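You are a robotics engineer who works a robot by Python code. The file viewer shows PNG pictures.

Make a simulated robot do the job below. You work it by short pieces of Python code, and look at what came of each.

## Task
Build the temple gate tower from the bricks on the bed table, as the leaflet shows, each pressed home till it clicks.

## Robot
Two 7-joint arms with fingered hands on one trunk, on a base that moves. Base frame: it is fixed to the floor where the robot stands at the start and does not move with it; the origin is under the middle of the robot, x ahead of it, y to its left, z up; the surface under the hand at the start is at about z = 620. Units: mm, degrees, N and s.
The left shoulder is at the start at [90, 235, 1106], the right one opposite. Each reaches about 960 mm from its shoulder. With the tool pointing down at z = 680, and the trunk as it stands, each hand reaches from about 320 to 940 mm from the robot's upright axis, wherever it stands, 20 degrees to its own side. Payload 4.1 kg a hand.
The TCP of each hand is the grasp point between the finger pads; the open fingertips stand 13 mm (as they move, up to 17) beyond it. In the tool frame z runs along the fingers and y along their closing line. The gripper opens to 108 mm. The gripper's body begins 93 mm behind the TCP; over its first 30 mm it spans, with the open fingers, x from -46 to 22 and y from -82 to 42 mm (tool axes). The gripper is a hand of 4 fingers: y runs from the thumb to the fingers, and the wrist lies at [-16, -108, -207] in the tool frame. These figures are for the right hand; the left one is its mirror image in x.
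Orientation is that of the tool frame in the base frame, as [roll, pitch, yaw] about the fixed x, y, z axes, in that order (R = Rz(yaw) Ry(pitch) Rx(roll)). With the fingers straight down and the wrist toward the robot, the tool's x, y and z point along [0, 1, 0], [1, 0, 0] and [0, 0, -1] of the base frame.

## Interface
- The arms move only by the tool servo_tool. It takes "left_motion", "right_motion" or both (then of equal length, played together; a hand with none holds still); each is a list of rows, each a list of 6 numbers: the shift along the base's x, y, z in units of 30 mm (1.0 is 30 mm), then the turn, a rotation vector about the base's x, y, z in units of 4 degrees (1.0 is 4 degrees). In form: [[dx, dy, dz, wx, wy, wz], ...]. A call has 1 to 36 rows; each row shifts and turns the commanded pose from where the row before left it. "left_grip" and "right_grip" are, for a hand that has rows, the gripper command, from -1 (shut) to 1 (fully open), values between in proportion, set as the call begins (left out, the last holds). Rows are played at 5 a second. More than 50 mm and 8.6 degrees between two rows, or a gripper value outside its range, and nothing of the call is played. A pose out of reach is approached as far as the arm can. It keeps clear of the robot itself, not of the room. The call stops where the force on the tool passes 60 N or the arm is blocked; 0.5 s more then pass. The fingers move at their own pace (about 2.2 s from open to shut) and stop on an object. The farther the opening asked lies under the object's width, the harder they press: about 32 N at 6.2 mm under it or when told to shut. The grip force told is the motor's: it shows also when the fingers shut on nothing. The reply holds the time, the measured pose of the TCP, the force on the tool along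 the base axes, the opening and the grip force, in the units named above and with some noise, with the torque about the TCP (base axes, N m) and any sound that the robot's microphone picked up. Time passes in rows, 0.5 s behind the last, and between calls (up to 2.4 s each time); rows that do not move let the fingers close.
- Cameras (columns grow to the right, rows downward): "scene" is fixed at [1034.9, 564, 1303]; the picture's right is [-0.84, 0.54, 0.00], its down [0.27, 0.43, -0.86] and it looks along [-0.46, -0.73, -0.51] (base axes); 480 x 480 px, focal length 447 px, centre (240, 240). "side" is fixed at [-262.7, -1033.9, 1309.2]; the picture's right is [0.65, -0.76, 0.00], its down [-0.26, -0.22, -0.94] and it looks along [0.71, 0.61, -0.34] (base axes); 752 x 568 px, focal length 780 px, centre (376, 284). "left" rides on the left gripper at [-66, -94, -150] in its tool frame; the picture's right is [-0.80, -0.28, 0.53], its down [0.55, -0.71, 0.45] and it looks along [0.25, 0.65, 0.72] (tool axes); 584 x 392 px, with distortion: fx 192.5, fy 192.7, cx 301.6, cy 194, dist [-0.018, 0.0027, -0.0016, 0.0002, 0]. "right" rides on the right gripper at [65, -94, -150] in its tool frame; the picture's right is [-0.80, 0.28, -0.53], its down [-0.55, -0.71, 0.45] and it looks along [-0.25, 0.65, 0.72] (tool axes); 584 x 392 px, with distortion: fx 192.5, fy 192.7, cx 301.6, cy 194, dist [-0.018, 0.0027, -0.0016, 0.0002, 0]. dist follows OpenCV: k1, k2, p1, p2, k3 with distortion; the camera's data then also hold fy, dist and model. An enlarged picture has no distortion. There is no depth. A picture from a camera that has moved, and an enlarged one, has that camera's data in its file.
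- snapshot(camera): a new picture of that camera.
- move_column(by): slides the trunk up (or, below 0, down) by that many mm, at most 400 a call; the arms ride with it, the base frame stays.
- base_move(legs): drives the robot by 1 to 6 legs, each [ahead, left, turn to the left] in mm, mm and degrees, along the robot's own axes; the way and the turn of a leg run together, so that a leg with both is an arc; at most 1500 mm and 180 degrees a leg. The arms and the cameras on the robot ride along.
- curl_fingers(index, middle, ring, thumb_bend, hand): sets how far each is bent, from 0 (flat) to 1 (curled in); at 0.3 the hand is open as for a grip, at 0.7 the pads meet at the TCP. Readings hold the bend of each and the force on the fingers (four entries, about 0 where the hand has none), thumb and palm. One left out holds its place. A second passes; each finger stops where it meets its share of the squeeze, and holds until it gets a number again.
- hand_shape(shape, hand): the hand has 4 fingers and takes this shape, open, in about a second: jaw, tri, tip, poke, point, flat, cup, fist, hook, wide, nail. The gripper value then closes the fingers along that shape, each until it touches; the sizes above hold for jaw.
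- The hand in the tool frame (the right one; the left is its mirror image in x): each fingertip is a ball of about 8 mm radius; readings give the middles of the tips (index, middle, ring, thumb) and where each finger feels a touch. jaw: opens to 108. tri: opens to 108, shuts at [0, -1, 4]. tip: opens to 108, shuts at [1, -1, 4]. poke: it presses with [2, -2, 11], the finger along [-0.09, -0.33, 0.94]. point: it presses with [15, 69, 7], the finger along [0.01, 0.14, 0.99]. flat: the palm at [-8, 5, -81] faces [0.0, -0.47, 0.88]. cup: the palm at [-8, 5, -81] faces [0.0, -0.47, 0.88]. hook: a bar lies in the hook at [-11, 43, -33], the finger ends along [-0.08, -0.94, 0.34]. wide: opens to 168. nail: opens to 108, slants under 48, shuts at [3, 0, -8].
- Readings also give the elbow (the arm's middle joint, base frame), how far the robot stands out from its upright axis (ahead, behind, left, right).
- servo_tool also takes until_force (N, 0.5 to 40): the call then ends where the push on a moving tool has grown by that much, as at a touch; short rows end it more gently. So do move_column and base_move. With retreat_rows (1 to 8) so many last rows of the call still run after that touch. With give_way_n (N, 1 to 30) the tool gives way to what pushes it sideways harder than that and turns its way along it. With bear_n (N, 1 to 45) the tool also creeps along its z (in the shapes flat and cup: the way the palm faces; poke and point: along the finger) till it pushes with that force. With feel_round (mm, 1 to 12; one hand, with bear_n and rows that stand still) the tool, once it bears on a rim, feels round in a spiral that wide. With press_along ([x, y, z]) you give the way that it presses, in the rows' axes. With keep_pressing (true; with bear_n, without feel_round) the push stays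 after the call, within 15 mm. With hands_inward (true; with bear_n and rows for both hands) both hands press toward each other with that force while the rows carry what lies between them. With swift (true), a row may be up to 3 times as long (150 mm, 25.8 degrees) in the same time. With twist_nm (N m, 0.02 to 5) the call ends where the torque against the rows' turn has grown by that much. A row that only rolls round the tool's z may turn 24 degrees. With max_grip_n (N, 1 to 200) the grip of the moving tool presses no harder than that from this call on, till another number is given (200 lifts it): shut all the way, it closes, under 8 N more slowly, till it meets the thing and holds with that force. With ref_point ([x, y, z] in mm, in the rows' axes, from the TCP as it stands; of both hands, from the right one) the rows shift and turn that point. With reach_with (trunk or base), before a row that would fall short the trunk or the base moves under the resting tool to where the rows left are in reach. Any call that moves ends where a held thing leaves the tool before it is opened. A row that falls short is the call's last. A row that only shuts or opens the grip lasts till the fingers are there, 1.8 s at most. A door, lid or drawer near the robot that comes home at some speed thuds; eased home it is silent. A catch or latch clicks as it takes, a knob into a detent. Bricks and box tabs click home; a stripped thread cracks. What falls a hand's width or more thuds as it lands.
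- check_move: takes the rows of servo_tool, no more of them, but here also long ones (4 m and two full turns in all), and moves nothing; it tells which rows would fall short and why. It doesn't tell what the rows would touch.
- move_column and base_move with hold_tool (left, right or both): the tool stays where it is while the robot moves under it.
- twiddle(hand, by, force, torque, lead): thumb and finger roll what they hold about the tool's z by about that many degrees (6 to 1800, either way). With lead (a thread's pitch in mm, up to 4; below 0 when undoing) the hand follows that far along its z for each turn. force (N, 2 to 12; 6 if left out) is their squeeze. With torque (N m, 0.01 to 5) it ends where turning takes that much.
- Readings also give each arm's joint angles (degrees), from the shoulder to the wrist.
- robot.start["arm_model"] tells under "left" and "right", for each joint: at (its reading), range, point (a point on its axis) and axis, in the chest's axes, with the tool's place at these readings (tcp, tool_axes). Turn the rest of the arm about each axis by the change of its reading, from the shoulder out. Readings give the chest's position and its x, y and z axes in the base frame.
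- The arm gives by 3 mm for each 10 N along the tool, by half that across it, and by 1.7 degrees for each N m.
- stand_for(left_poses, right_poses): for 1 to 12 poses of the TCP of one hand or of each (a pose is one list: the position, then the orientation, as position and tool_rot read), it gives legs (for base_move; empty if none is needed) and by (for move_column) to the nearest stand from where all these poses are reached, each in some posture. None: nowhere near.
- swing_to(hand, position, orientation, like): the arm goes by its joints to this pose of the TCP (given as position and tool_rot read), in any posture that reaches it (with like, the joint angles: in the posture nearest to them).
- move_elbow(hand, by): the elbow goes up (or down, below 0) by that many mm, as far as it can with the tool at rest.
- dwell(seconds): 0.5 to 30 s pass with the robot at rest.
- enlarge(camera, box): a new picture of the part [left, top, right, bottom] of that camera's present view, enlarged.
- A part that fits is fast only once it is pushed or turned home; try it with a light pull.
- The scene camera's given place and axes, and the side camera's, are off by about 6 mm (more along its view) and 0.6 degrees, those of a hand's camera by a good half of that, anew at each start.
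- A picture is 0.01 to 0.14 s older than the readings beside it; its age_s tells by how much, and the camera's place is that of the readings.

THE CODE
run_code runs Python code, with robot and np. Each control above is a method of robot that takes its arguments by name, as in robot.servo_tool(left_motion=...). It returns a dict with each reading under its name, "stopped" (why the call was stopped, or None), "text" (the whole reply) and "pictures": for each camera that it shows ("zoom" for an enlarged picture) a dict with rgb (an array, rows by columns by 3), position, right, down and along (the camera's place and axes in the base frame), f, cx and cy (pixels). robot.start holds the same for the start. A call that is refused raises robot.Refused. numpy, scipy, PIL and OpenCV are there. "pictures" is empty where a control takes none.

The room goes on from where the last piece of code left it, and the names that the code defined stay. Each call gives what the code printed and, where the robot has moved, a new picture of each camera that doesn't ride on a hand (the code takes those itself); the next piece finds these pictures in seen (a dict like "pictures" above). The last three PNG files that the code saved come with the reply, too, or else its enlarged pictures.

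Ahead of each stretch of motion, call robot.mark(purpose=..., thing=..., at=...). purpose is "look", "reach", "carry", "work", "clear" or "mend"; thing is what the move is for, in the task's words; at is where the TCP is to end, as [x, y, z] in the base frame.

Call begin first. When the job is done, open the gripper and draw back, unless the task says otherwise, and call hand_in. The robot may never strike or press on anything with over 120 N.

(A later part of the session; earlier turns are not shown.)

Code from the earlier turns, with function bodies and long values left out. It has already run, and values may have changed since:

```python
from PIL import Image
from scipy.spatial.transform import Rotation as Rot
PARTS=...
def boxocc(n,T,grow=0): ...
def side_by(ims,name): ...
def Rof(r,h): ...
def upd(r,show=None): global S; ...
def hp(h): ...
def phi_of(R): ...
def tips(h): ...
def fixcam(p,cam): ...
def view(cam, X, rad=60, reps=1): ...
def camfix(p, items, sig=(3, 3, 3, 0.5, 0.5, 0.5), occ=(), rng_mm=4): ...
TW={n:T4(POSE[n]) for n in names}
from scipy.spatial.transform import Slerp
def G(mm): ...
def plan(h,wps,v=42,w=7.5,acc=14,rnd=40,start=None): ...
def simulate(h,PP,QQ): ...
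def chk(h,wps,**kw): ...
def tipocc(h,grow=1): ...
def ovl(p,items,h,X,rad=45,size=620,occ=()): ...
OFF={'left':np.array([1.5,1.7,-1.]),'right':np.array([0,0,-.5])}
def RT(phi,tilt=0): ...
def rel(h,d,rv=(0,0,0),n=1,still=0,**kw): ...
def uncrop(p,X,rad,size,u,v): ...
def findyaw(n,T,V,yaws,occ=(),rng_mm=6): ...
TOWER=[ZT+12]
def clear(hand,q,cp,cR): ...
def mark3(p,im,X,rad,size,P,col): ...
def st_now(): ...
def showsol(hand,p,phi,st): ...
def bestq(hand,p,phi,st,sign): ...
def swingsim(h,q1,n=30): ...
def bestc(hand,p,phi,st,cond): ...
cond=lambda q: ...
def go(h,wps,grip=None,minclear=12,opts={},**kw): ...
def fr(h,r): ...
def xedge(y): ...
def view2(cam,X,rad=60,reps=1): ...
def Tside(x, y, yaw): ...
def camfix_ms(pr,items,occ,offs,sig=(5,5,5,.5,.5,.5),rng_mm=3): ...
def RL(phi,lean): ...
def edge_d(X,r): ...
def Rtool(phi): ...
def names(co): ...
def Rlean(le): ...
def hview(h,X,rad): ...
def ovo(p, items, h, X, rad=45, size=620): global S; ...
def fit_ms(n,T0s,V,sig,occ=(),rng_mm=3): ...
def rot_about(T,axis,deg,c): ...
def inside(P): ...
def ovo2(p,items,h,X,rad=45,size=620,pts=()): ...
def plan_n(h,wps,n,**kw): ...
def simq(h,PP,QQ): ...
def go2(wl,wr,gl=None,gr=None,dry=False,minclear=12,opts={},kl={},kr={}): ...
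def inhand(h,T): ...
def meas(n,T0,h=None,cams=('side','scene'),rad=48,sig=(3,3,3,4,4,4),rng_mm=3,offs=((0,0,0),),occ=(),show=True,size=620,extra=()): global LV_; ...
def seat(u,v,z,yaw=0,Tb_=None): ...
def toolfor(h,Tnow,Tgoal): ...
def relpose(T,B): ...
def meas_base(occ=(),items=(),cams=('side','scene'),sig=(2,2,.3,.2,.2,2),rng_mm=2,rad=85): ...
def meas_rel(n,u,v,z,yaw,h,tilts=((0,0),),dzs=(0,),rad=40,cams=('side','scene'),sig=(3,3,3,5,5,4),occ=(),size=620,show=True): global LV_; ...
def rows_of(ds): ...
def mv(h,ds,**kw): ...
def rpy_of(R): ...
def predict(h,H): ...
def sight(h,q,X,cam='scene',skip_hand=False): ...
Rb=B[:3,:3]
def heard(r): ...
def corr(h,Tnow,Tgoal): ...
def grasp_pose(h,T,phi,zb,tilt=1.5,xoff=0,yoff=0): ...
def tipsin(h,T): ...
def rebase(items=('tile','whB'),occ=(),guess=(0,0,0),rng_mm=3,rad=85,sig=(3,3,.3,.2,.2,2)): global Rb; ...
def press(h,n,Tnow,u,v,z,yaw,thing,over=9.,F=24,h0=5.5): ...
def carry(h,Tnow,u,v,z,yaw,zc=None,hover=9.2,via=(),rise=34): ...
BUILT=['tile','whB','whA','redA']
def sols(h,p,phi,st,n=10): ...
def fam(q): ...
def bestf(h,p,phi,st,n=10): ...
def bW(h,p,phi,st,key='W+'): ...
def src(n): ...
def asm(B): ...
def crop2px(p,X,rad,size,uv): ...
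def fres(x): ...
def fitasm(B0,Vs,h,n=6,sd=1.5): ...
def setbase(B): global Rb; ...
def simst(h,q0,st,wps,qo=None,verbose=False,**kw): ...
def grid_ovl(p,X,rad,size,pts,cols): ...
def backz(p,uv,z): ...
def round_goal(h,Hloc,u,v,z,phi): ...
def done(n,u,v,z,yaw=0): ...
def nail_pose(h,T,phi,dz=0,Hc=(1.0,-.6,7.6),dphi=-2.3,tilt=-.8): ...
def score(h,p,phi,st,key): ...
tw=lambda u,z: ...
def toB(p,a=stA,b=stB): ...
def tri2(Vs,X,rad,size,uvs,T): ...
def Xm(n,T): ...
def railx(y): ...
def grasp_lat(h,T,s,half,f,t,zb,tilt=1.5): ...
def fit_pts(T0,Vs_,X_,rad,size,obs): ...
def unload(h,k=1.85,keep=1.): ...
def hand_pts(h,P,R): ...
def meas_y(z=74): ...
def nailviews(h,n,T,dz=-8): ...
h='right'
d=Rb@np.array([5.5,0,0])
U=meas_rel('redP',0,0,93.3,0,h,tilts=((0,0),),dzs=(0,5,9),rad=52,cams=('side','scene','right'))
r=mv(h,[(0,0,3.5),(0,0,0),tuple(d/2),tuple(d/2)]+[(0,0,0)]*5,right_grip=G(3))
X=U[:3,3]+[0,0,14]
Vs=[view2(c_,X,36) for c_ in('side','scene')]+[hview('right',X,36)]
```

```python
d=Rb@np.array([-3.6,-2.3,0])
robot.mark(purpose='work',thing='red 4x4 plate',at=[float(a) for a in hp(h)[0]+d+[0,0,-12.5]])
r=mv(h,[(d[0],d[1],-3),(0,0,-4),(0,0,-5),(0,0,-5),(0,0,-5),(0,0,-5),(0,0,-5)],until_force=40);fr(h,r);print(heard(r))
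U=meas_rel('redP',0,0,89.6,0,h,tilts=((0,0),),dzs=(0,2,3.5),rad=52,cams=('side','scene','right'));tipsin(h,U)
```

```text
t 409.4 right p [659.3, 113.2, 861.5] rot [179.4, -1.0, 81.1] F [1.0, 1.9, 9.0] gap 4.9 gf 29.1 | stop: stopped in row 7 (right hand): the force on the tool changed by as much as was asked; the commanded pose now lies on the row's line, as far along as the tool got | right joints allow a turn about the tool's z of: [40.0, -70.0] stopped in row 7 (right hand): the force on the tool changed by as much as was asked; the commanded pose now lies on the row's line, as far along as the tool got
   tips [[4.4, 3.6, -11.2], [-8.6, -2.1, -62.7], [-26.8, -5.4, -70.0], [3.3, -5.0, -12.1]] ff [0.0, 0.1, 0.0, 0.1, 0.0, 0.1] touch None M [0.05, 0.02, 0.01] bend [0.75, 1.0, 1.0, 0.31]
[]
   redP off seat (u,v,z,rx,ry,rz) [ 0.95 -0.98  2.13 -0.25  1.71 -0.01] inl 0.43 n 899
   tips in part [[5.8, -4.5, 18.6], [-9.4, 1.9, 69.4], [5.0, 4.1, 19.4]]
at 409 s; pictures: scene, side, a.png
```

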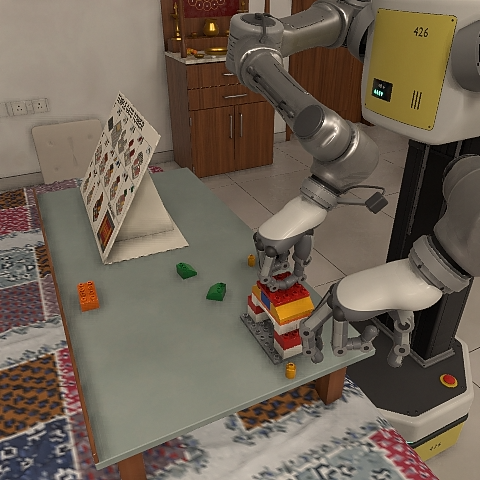

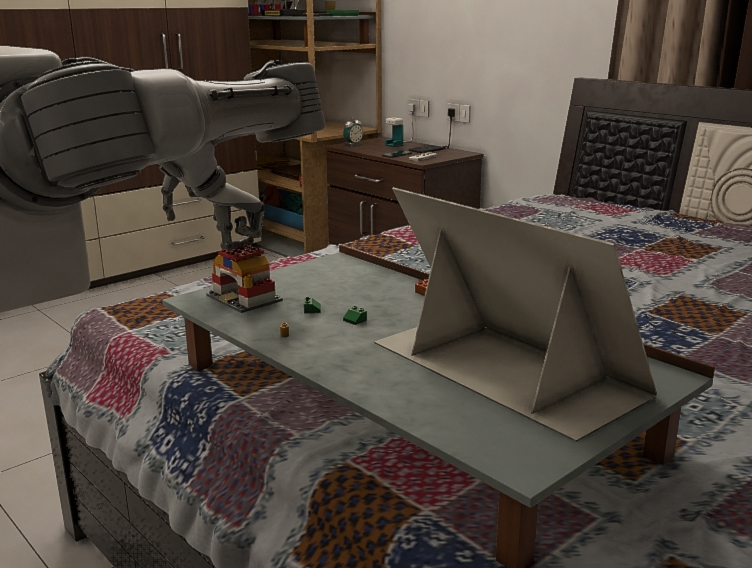

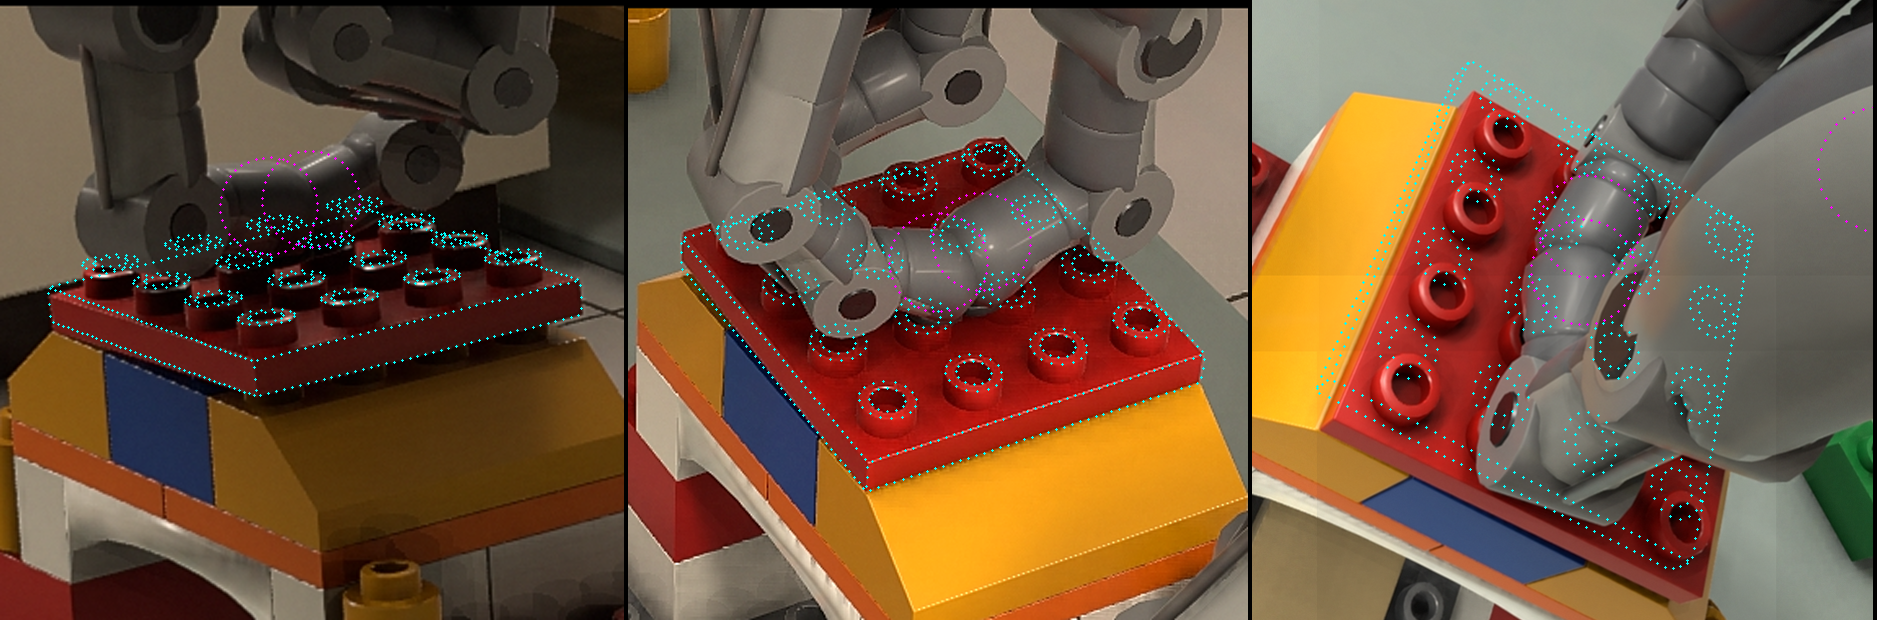

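```python
p,R=hp(h)
occN=[('sph',p+OFF[h]+R@np.array([4,y,z]),11) for y,z in[(0,-10),(-10,-10),(-20,-10),(-28,-10),(10,-11),(20,-14),(28,-16),(-28,-25),(-28,-40),(28,-30),(28,-45)]]
Vs=rebase(items=tuple(BUILT),occ=occN+tipocc(h)+tipocc('left')+[boxocc('redP',U,-.15)]);setbase(TW['base'])
U=meas_rel('redP',0,0,89.6,0,h,tilts=((0,2),(0,3),(0,4)),dzs=(1.5,2.2),rad=52,occ=occN,size=900)
print([round(float((np.linalg.inv(seat(0,0,89.6))@U@np.array([a,b,0,1]))[2]),2) for a in(32,-32) for b in (32,-32)])
```

```text
base [658.86 111.26 762.08  82.85] d [ 0.15 -0.24  0.03  0.04  0.05 -0.01] inl 0.62 n 3822
   redP off seat (u,v,z,rx,ry,rz) [-0.03 -0.15  1.74 -0.16  3.32  0.08] inl 0.71 n 751
[-0.2, -0.02, 3.51, 3.68]
at 409 s; pictures: a.png
```

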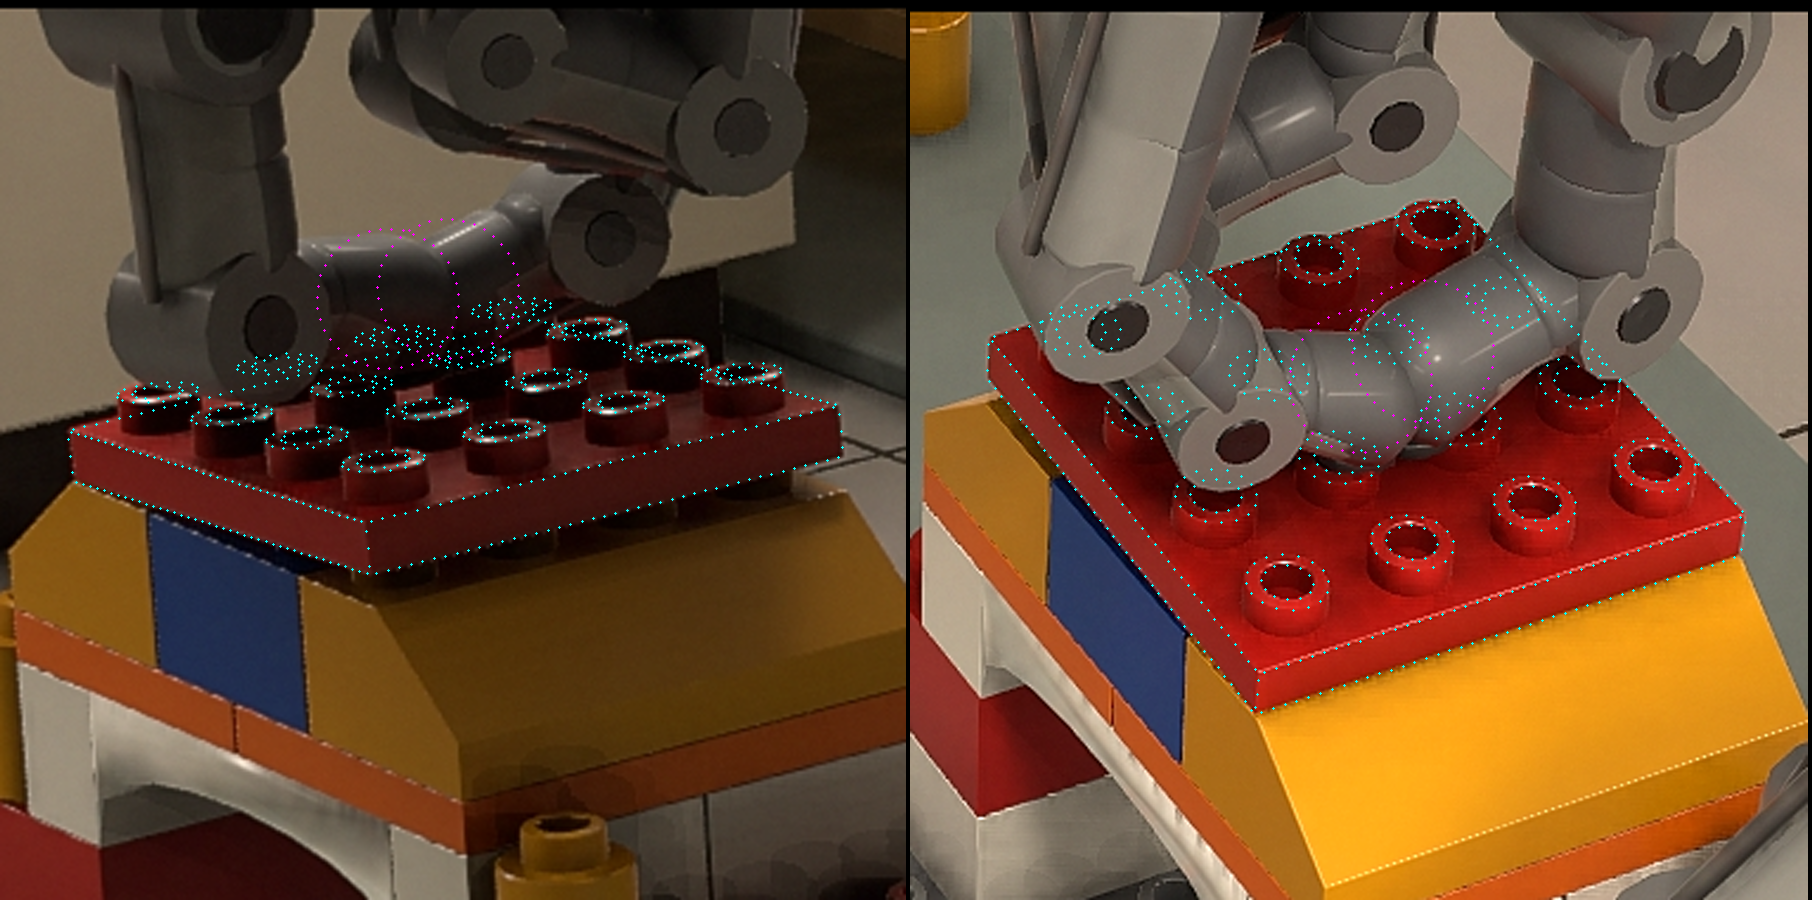

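```python
d=Rb@np.array([-14.0,0,0]);p0=hp(h)[0]
robot.mark(purpose='work',thing='red 4x4 plate',at=[float(a) for a in p0+d+[0,0,-2]])
r=mv(h,[(0,0,8),(0,0,6),(d[0]/2,d[1]/2,1.5),(d[0]/2,d[1]/2,-1)]);fr(h,r);tipsin(h,U)
X=U[:3,3]+[0,0,14]
Vs=[view2(c_,X,36) for c_ in('side','scene')]+[hview('right',X,36)]
side_by([(255*(ovo(p_,[],'right',X,32,640)/255.)**.75).astype(np.uint8) for p_ in Vs],'a.png')
```

```text
t 410.5 right p [656.5, 112.1, 869.9] rot [179.3, -0.9, 81.0] F [0.0, 0.2, -0.8] gap 4.3 gf 0.0 | stop: stopped in row 3 (right hand): the held thing left the tool; the commanded pose is now the measured one | right joints allow a turn about the tool's z of: [40.0, -70.0] stopped in row 3 (right hand): the held thing left the tool; the commanded pose is now the measured one
   tips [[2.8, 9.2, -8.1], [-8.9, -4.2, -54.6], [-27.5, -7.7, -60.6], [2.7, -10.6, -9.0]] ff [0.0, 0.0, 0.0, 0.0, 0.0, 0.0] touch None M [0.03, 0.0, -0.01] bend [0.73, 0.95, 0.96, 0.3]
   tips in part [[3.0, -8.1, 24.4], [-11.6, 6.2, 69.8], [3.5, 11.7, 25.1]]
at 410 s; pictures: scene, side, a.png
```

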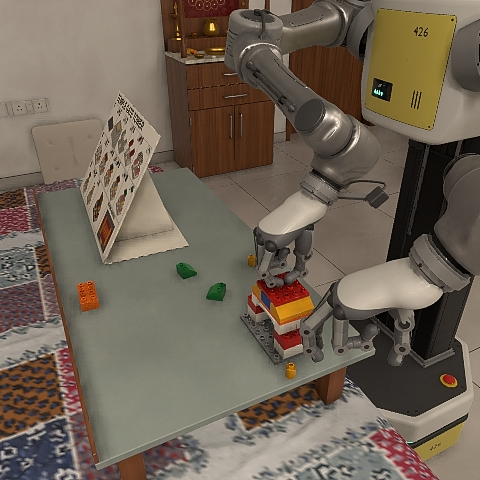

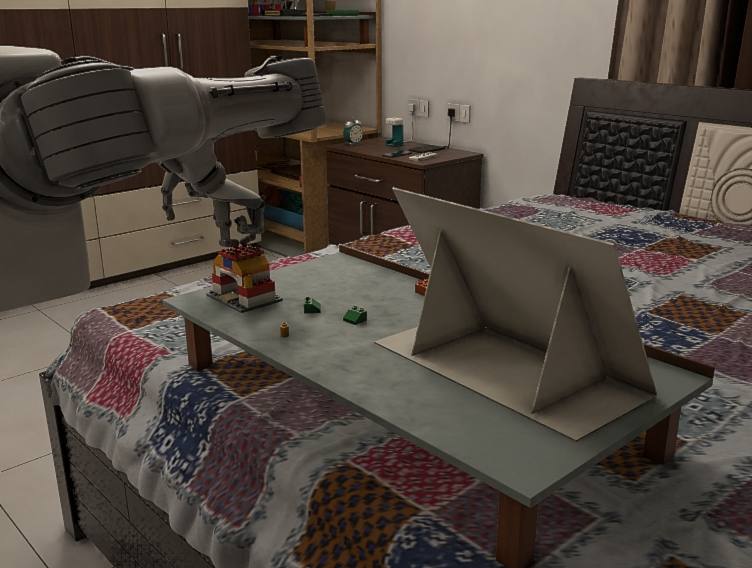

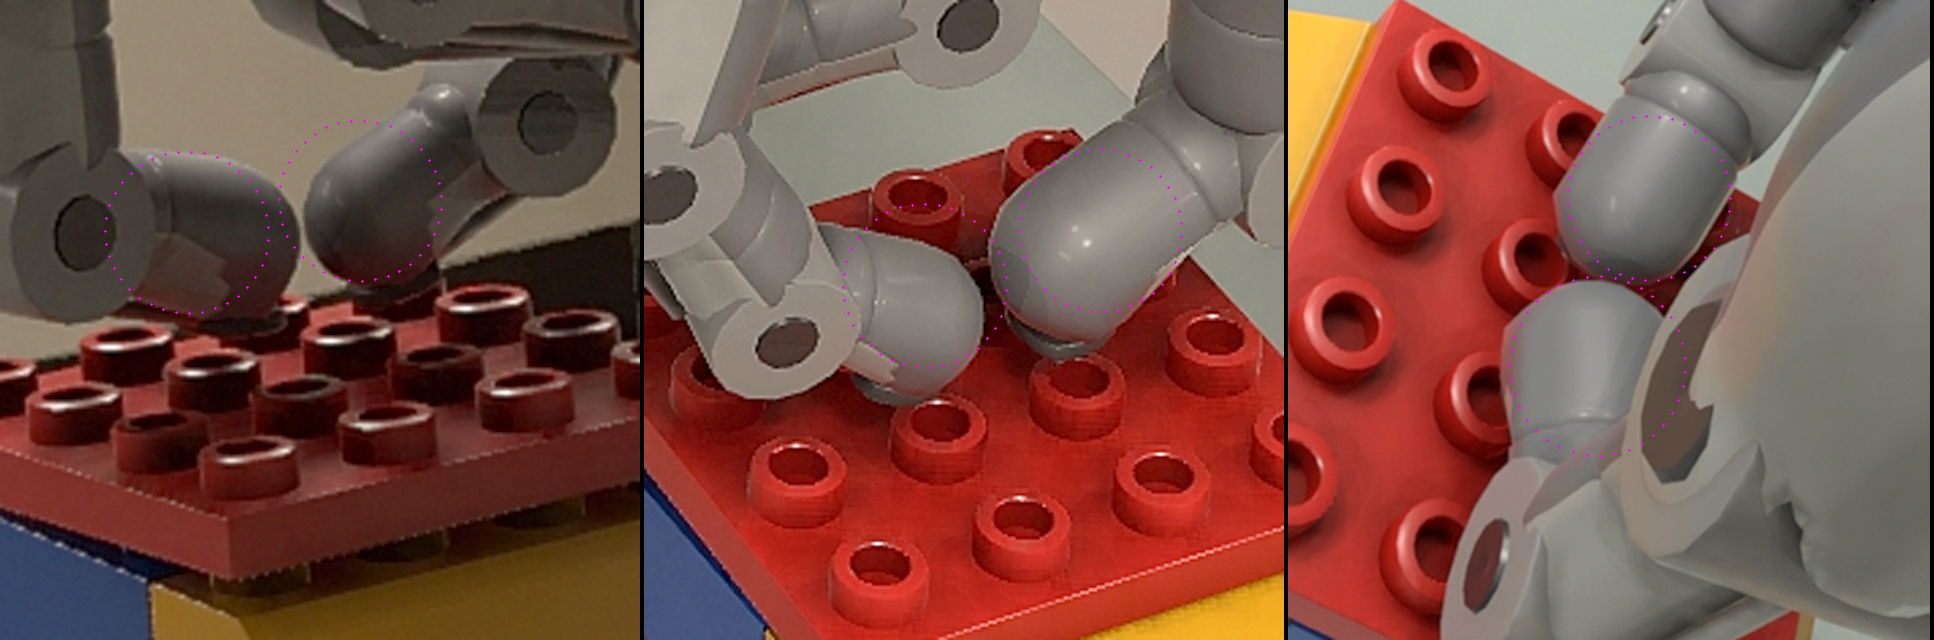

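```python
a=tri2(Vs[:2],X,32,640,[((218,238),(428,258)),((374,214),(268,320)),((245,328),(415,352)),((395,300),(256,398))],seat(0,0,89.6))
```

```text
[ 5.8  7.8 25. ] res 0.15
   [  6.1 -10.6  23.6] res 0.13
   [ 6.9  5.5 14.9] res 0.79
   [  5.9 -11.8  14.4] res 0.49
at 410 s; pictures: none, as the robot has not moved
```

```python
d=Rb@np.array([-13.2,1.8,0]);p0=hp(h)[0]
robot.mark(purpose='work',thing='red 4x4 plate',at=[float(a) for a in p0+d+[0,0,-8]])
r=mv(h,[(d[0]*.2,d[1]*.2,2.5),(d[0]*.5,d[1]*.5,.5),(d[0]*.3,d[1]*.3,0),(0,0,-3),(0,0,-5),(0,0,-5),(0,0,-5),(0,0,-4),(0,0,-3),(0,0,-3)]);fr(h,r);print(heard(r))
p,R=hp(h)
occN=[('sph',p+OFF[h]+R@np.array([4,y,z]),11) for y,z in[(0,-10),(-10,-10),(-20,-10),(-28,-10),(10,-11),(20,-14),(28,-16),(-28,-25),(-28,-40),(28,-30),(28,-45)]]
U=meas_rel('redP',0,0,89.6,0,h,tilts=((0,0),(0,1.5),(0,3)),dzs=(0,1.5),rad=52,occ=occN,size=900)
print([round(float((np.linalg.inv(seat(0,0,89.6))@U@np.array([a,b,0,1]))[2]),2) for a in(32,-32) for b in (32,-32)])
```

```text
t 413.0 right p [654.1, 99.7, 861.9] rot [179.1, -1.5, 81.0] F [-2.2, -3.8, 39.2] gap 4.6 gf 0.1 | stop: None | right joints allow a turn about the tool's z of: [50.0, -70.0] heard: click
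   tips [[3.0, 6.0, -8.4], [-8.7, -4.7, -51.1], [-26.9, -8.1, -61.0], [1.2, -9.0, -9.4]] ff [17.1, 0.0, 0.1, 0.1, 23.2, 0.0] touch [[4.2, 5.7, -1.8], None, None, [3.0, -7.7, -1.8]] M [0.12, 0.08, 0.12] bend [0.74, 0.93, 0.95, 0.3]
['heard: click']
   redP off seat (u,v,z,rx,ry,rz) [-0.24  0.02 -0.1  -0.01  0.07  0.04] inl 0.76 n 774
[-0.14, -0.13, -0.07, -0.05]
at 413 s; pictures: scene, side, a.png
```

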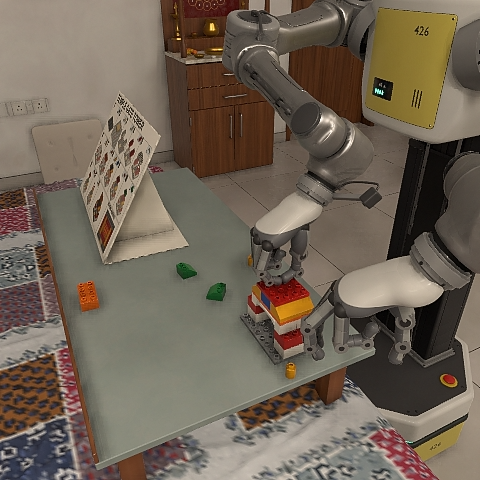

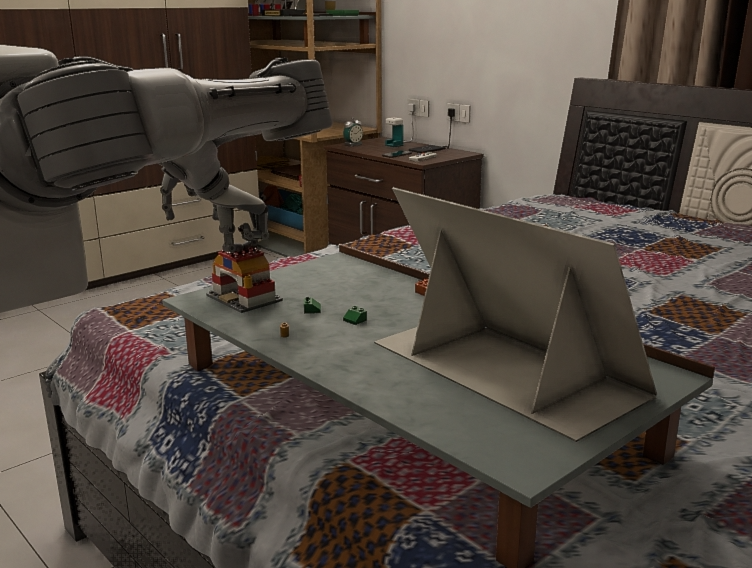

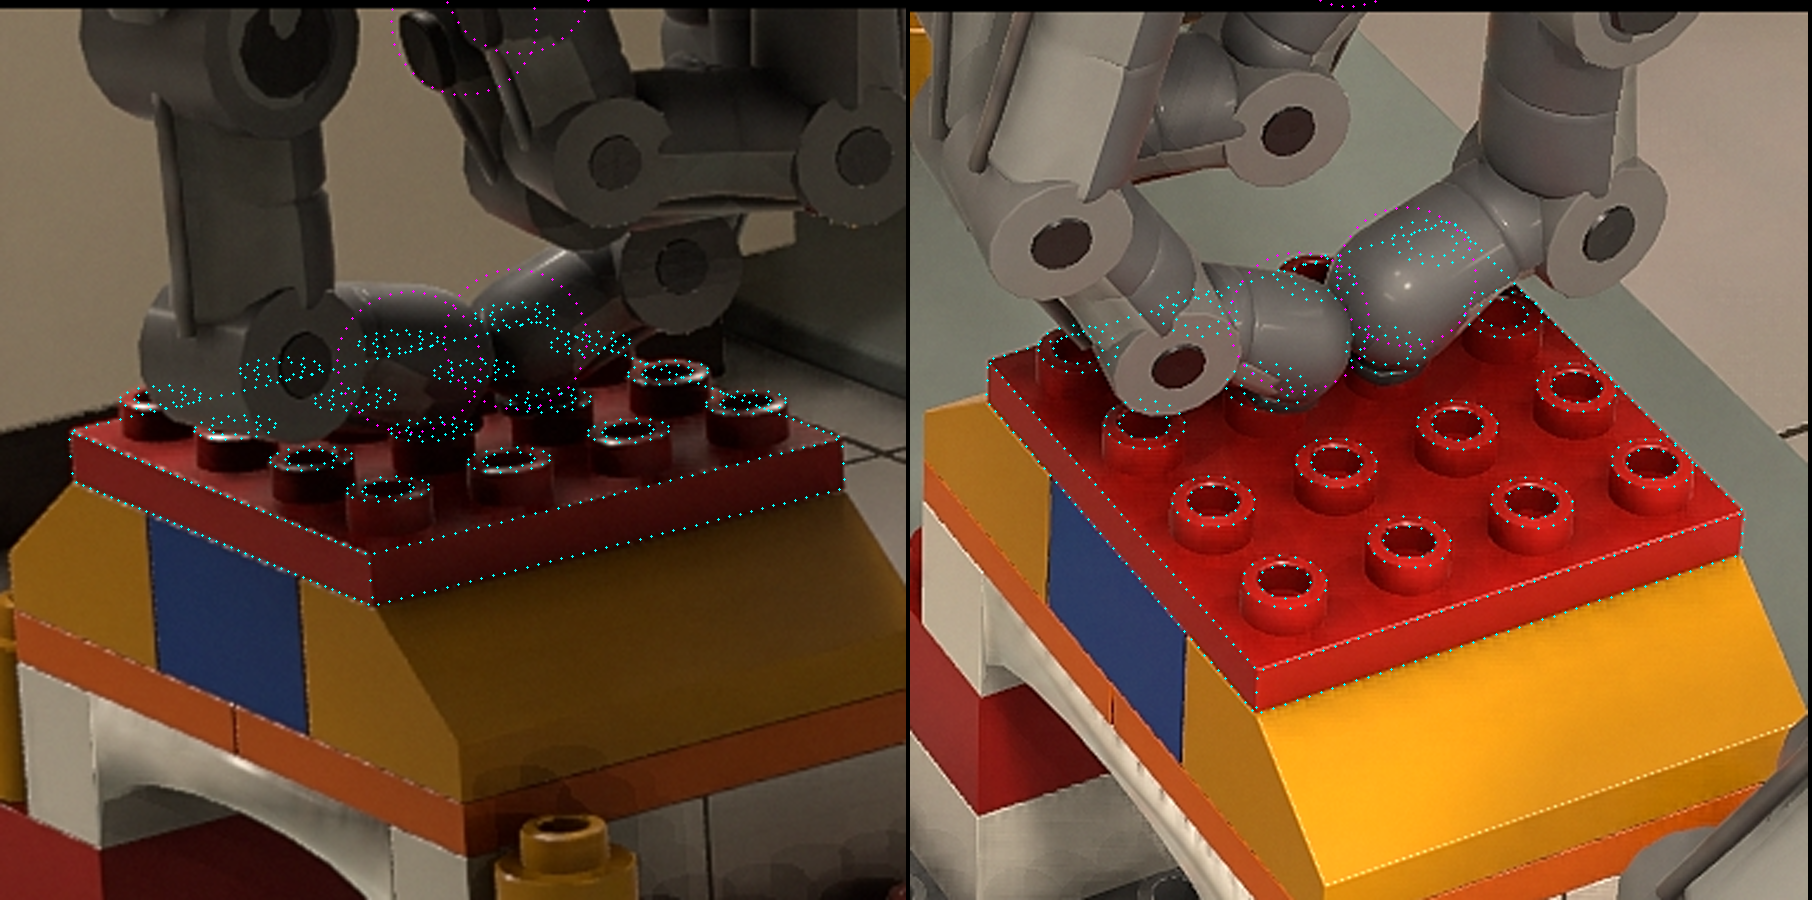

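```python
done('redP',0,0,89.6,0);print(TOWER)
for n in('grA','grB'):
    U=meas(n,TW[n],None,rad=35,sig=(3,3,.4,.5,.5,4),size=450);TW[n]=U
    Image.open('a.png').save(n+'.png')
def tip_pose(h,T,s,y=5.5,zb=15.,half=16,tilt=0.,xi=-.3,xt=2.0,zt=3.9):
    # s=+1: index on the part's local +x face
    sg=1 if h=='left' else -1;a=half+6
    Fm=T[:3,:3]@[s*a,y,0]+T[:3,3];Tm=T[:3,:3]@[-s*a,y,0]+T[:3,3];d=Fm-Tm
    phi=np.degrees(np.arctan2(d[1],d[0]))+np.degrees(np.arctan2(sg*(xt-xi),2*a))
    R=RT(phi,tilt);return (Fm+Tm)/2+[0,0,zb]-R@np.array([sg*(xi+xt)/2,0,zt])-OFF[h],R
Pg,Rg=tip_pose('left',TW['grA'],-1,zb=16.5);print(Pg,phi_of(Rg))
pl=hp('left')[0];pr=hp('right')[0]
Rm=Slerp([0,1],Rot.from_matrix([hp('left')[1],Rg]))(.6).as_matrix()
wl=[([690,110,900],Rm),(Pg+[0,10,95],Rg),(Pg+[0,0,26],Rg)]
wr=[(pr+[0,0,66],None),([590,-120,935],-25),([500,-380,920],-50)]
go2(wl,wr,dry=True)
```

```text
[862.2]
   grA at [700.4  -38.12 762.08] rpy [-0.  -0.  44.6] inl 0.82 n 421
   grB at [ 714.64 -134.88  761.99] rpy [  0.1  -0.1 -91.3] inl 0.80 n 434
[694.31 -34.93 783.08] -132.39211856342328
17 rows [('left', 92, True, 22, [55.0, 34.0, -47.0, 81.0, 98.0, -90.0, -77.0]), ('right', 91, True, 12, [88.0, 66.0, -93.0, 132.0, -121.0, 94.0, -49.0])] other 76
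every row is in reach
left fingertips at the last pose, as now bent (base frame): [[656.0, -63.0, 805.0], [670.0, -76.0, 805.0], [720.0, -48.0, 869.0], [731.0, -4.0, 807.0]]
right fingertips at the last pose, as now bent (base frame): [[506.0, -382.0, 911.0], [491.0, -382.0, 954.0], [475.0, -391.0,
at 413 s; pictures: scene, side, grA.png, a.png, grB.png
```

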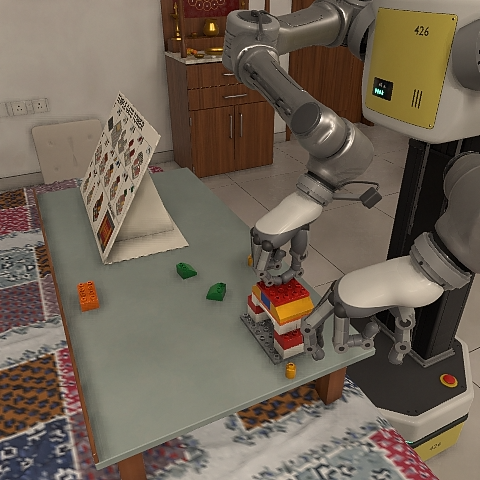

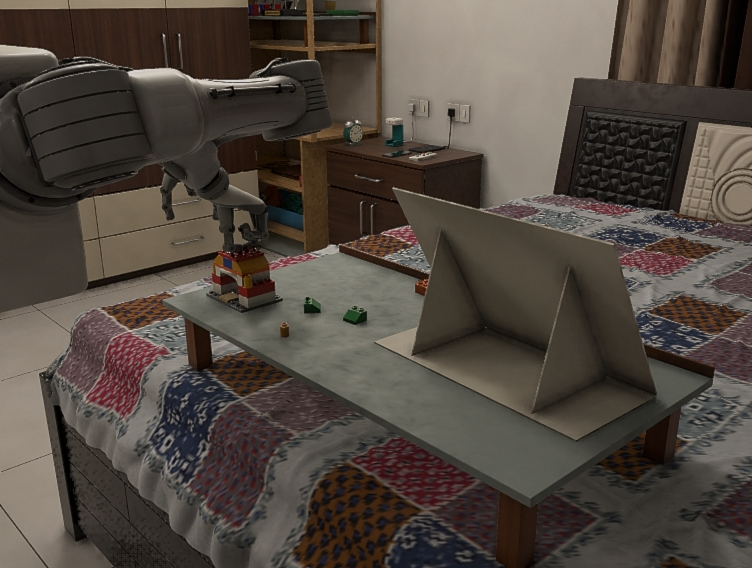

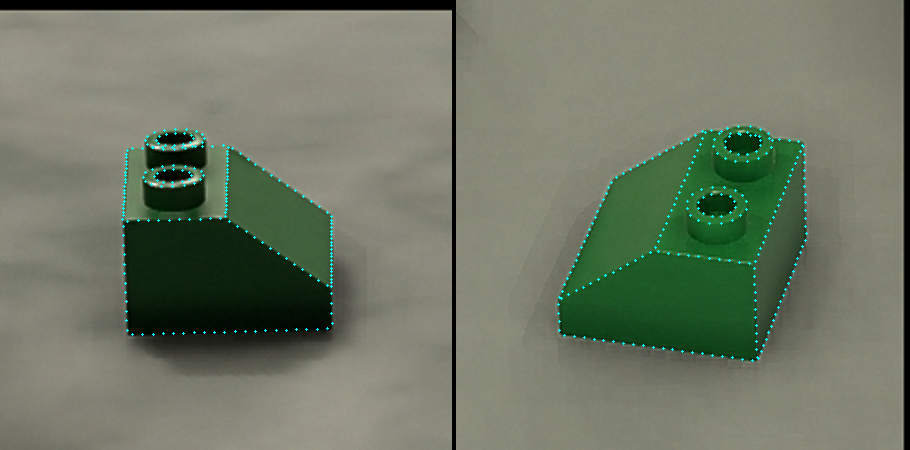

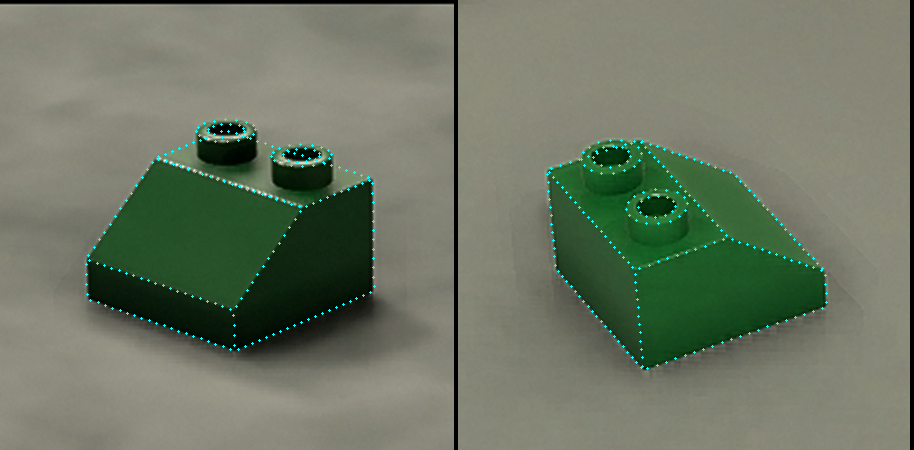

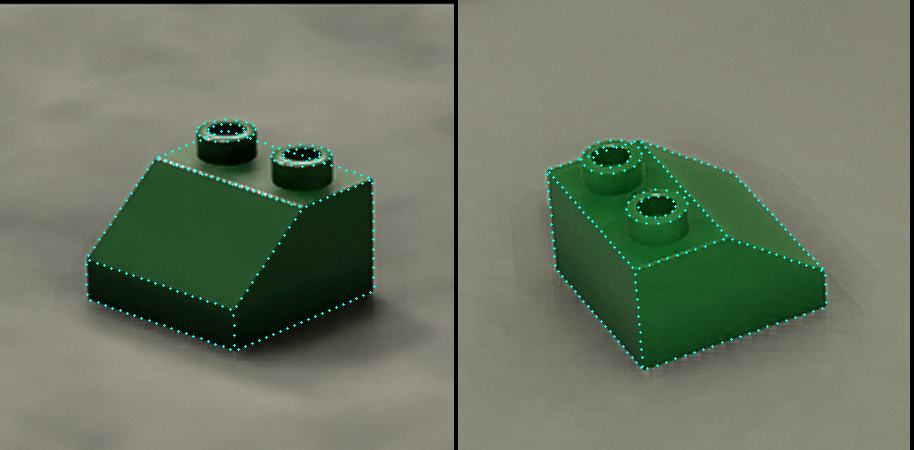

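```python
robot.mark(purpose='reach',thing='green slope brick',at=[float(a) for a in Pg])
r=upd(robot.hand_shape(shape='tip',hand='left'),'left');fr('left',r)
pl=hp('left')[0];pr=hp('right')[0]
wl=[([690,110,900],Rm),(Pg+[0,10,95],Rg),(Pg+[0,0,1.5],Rg)]
wr=[(pr+[0,0,66],None),([600,-120,935],-25),([525,-400,915],-62)]
r=go2(wl,wr,gl=52,gr=40)
h='left';fr(h,r)
U=meas('grA',TW['grA'],h,cams=('side','scene','left'),rad=42,sig=(3,3,.4,.5,.5,4))
```

```text
t 413.9 left p [687.6, 299.7, 896.5] rot [179.8, -0.5, 50.0] F [-0.2, -0.2, -1.2] gap 104.1 gf 0.1 | stop: None | 
   tips [[-1.2, 61.4, 3.7], [10.2, -3.9, -46.4], [26.6, -7.1, -60.3], [6.7, -61.3, 2.1]] ff [0.0, 0.0, 0.1, 0.0, 0.0, 0.0] touch None M [0.01, -0.01, 0.02] bend [0.3, 0.9, 0.95, 0.33]
18 rows [('left', 73, True, 23, [54.0, 33.0, -48.0, 78.0, 97.0, -88.0, -79.0]), ('right', 80, True, 18, [87.0, 65.0, -92.0, 124.0, -117.0, 96.0, -46.0])] other 76
t 418.7 left p [695.0, -36.1, 783.4] rot [180.0, 0.2, -42.3] F [-0.4, 0.5, -0.4] gap 51.3 gf 0.1 | stop: None | left joints allow a turn about the tool's z of: [120.0, -190.0] right joints allow a turn about the tool's z of: [250.0, -90.0]
t 418.7 right p [525.0, -399.3, 896.7] rot [-179.8, 0.8, 27.8] F [0.0, 0.5, 0.4] gap 39.9 gf 0.1 | stop: None | left joints allow a turn about the tool's z of: [120.0, -190.0] right joints allow a turn about the tool's z of: [250.0, -90.0]
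   err [-0.7  1.2  1.2] [ 0.  -0.7 18.3] [52.7, 33.0, -47.1, 80.6, 95.9, -88.9, -77.7] [85.0, 63.5, -92.8, 125.0, -118.7, 96.9, -43.5]
   tips [[0.0, 33.3, 3.8], [9.9, -4.1, -51.8], [26.8, -8.4, -58.9], [3.8, -34.6, 3.2]] ff [0.0, 0.0, 0.1, 0.1, 0.1, 0.0] touch None M [0.01, 0.02, 0.02] bend [0.51, 0.93, 0.95, 0.5]
   grA at [700.38 -38.13 762.04] rpy [ 0.1 -0.1 44.6] inl 0.83 n 213
   tips in part [[-33.6, 3.3, 17.0], [4.4, -4.7, 72.5], [34.4, 3.1, 17.5]]
at 419 s; pictures: scene, side, a.png
```

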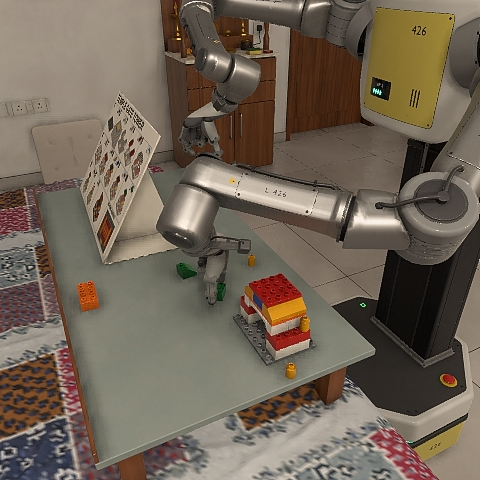

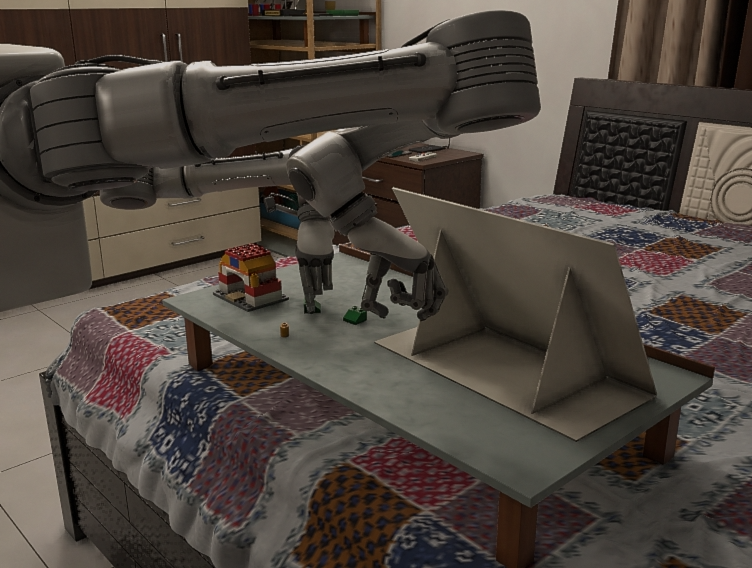

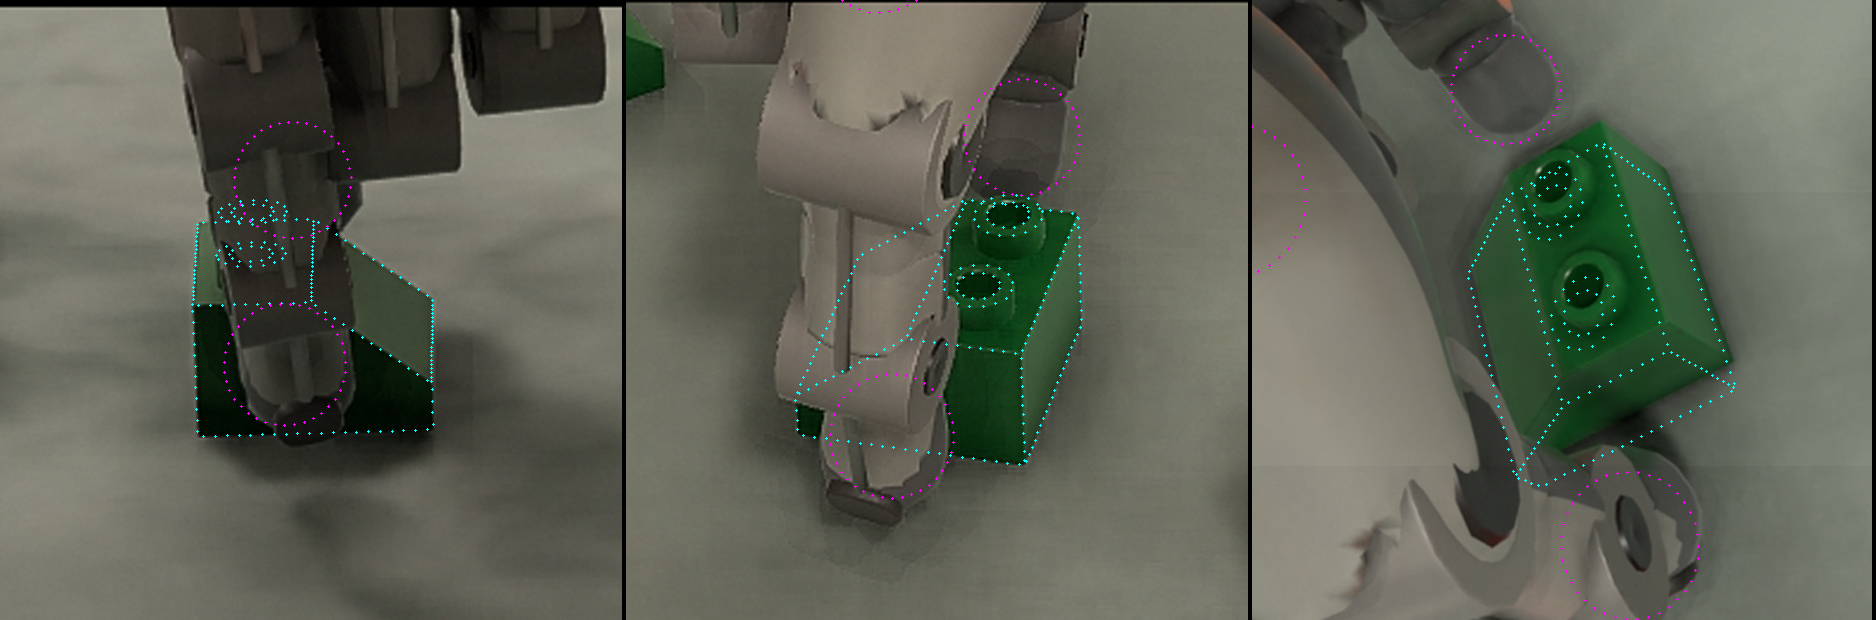

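```python
print(r['text'][:1500])
B_old=TW['base'].copy()
X=seat(0,0,50)[:3,3]
Vs=[view2(c_,X,110) for c_ in('side','scene')]
side_by([ovl(p_,[(n,TW[n]) for n in ('base','redP')],None,X,110,900) for p_ in Vs],'a.png')
```

```text
t: 418.7
left_position: [695.0, -36.1, 783.4]
left_tool_rot: [180.0, 0.2, -42.3]
left_ft_force: [-0.4, 0.5, -0.4]
left_moment: [0.01, 0.02, 0.02]
left_finger_gap: 51.3
left_grip_force: 0.1
left_shape: tip
left_bend: [0.51, 0.93, 0.95, 0.5]
left_finger forces: [0.0, 0.0, 0.1, 0.1, 0.1, 0.0]
left_fingertips: [[0.0, 33.3, 3.8], [9.9, -4.1, -51.8], [26.8, -8.4, -58.9], [3.8, -34.6, 3.2]]
left_joint angles: [52.7, 33.0, -47.1, 80.6, 95.9, -88.9, -77.7]
left_elbow: [512.3, 254.1, 1011.7]
right_position: [525.0, -399.3, 896.7]
right_tool_rot: [-179.8, 0.8, 27.8]
right_ft_force: [0.0, 0.5, 0.4]
right_moment: [0.0, 0.01, -0.01]
right_finger_gap: 39.9
right_grip_force: 0.1
right_shape: nail
right_bend: [0.62, 0.93, 0.95, 0.3]
right_finger forces: [0.0, 0.1, 0.1, 0.0, 0.0, 0.0]
right_fingertips: [[0.9, 27.8, -7.0], [-8.7, -4.7, -51.1], [-26.9, -8.1, -61.0], [-0.9, -27.5, -8.6]]
right_joint angles: [85.0, 63.5, -92.8, 125.0, -118.7, 96.9, -43.5]
right_elbow: [389.5, -602.7, 1246.8]
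left joints allow a turn about the tool's z of: [120.0, -190.0]
right joints allow a turn about the tool's z of: [250.0, -90.0]
trunk travel left (down, up): [-683.0, 257.0]
robot x, y, heading: [68.0, -74.5, -6.8]
stands out: [752.0, 289.0, 461.0, 564.0]
chest position: [75.8, -75.1, 1178.8]
chest axes: [[0.9929, -0.1187, -0.0046], [0.1187, 0.9929, 0.0003], [0.0045, -0.0009, 1.0]]
at 419 s; pictures: a.png
```

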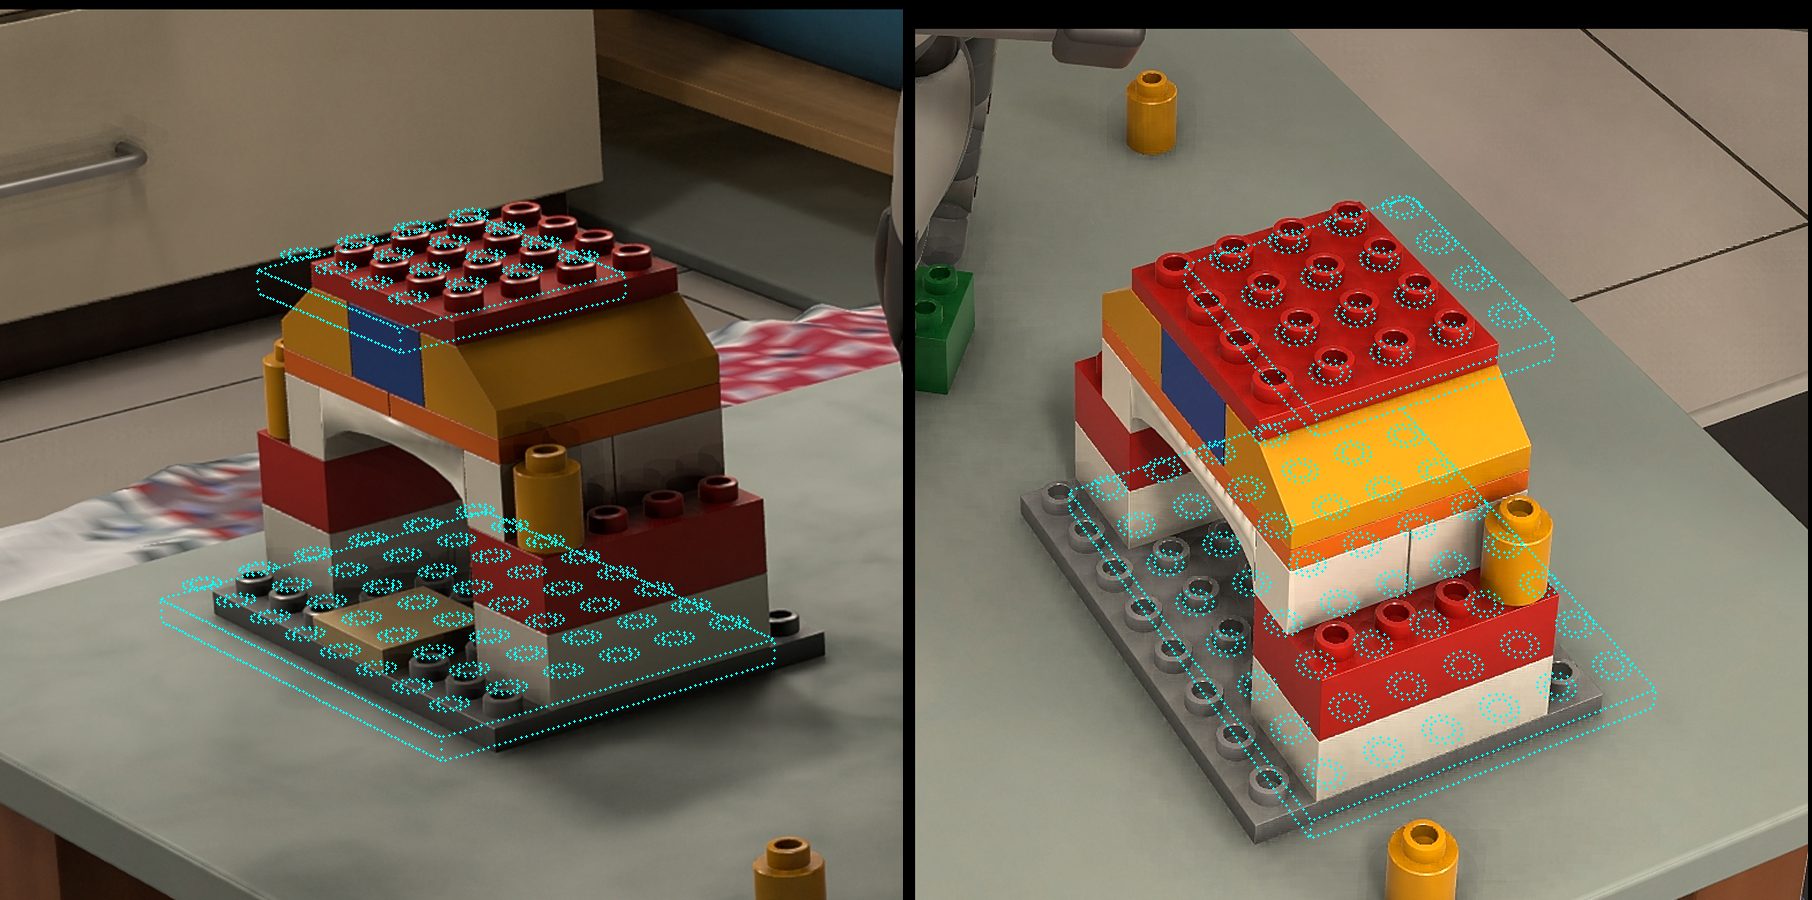

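```python
Vs=rebase(items=tuple(BUILT),guess=(15,-1,0),rng_mm=4);setbase(TW['base'])
X=seat(0,0,50)[:3,3]
Vs=[view2(c_,X,100) for c_ in('side','scene')]
side_by([ovl(p_,[(n,TW[n]) for n in ('redP','yelA','yelB','r3','r4')],None,X,100,900) for p_ in Vs],'a.png')
for n in('r1','r2'):
    U=meas(n,TW[n],None,rad=25,sig=(3,3,.4,.5,.5,.1),show=False);print(n,(U[:3,3]-TW[n][:3,3]).round(1), relpose(U,TW['base'])[:3])
# start picture of the scene camera with the present outline
p0_=robot.start['pictures']['scene'];im=p0_['rgb'].copy()
pts=np.array([[a,b,6.4] for a,b in[(64,48),(64,-48),(-64,-48),(-64,48)]])@Rb.T+TW['base'][:3,3]
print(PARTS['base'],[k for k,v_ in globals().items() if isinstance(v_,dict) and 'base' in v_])
```

```text
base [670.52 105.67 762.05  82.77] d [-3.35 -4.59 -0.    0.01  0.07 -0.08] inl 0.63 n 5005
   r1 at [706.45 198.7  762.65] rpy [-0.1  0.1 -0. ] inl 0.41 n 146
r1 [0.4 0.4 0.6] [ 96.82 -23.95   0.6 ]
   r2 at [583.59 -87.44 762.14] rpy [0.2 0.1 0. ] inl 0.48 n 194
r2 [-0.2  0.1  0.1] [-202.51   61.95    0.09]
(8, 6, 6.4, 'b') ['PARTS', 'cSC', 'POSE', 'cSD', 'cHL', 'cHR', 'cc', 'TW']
at 419 s; pictures: a.png
```

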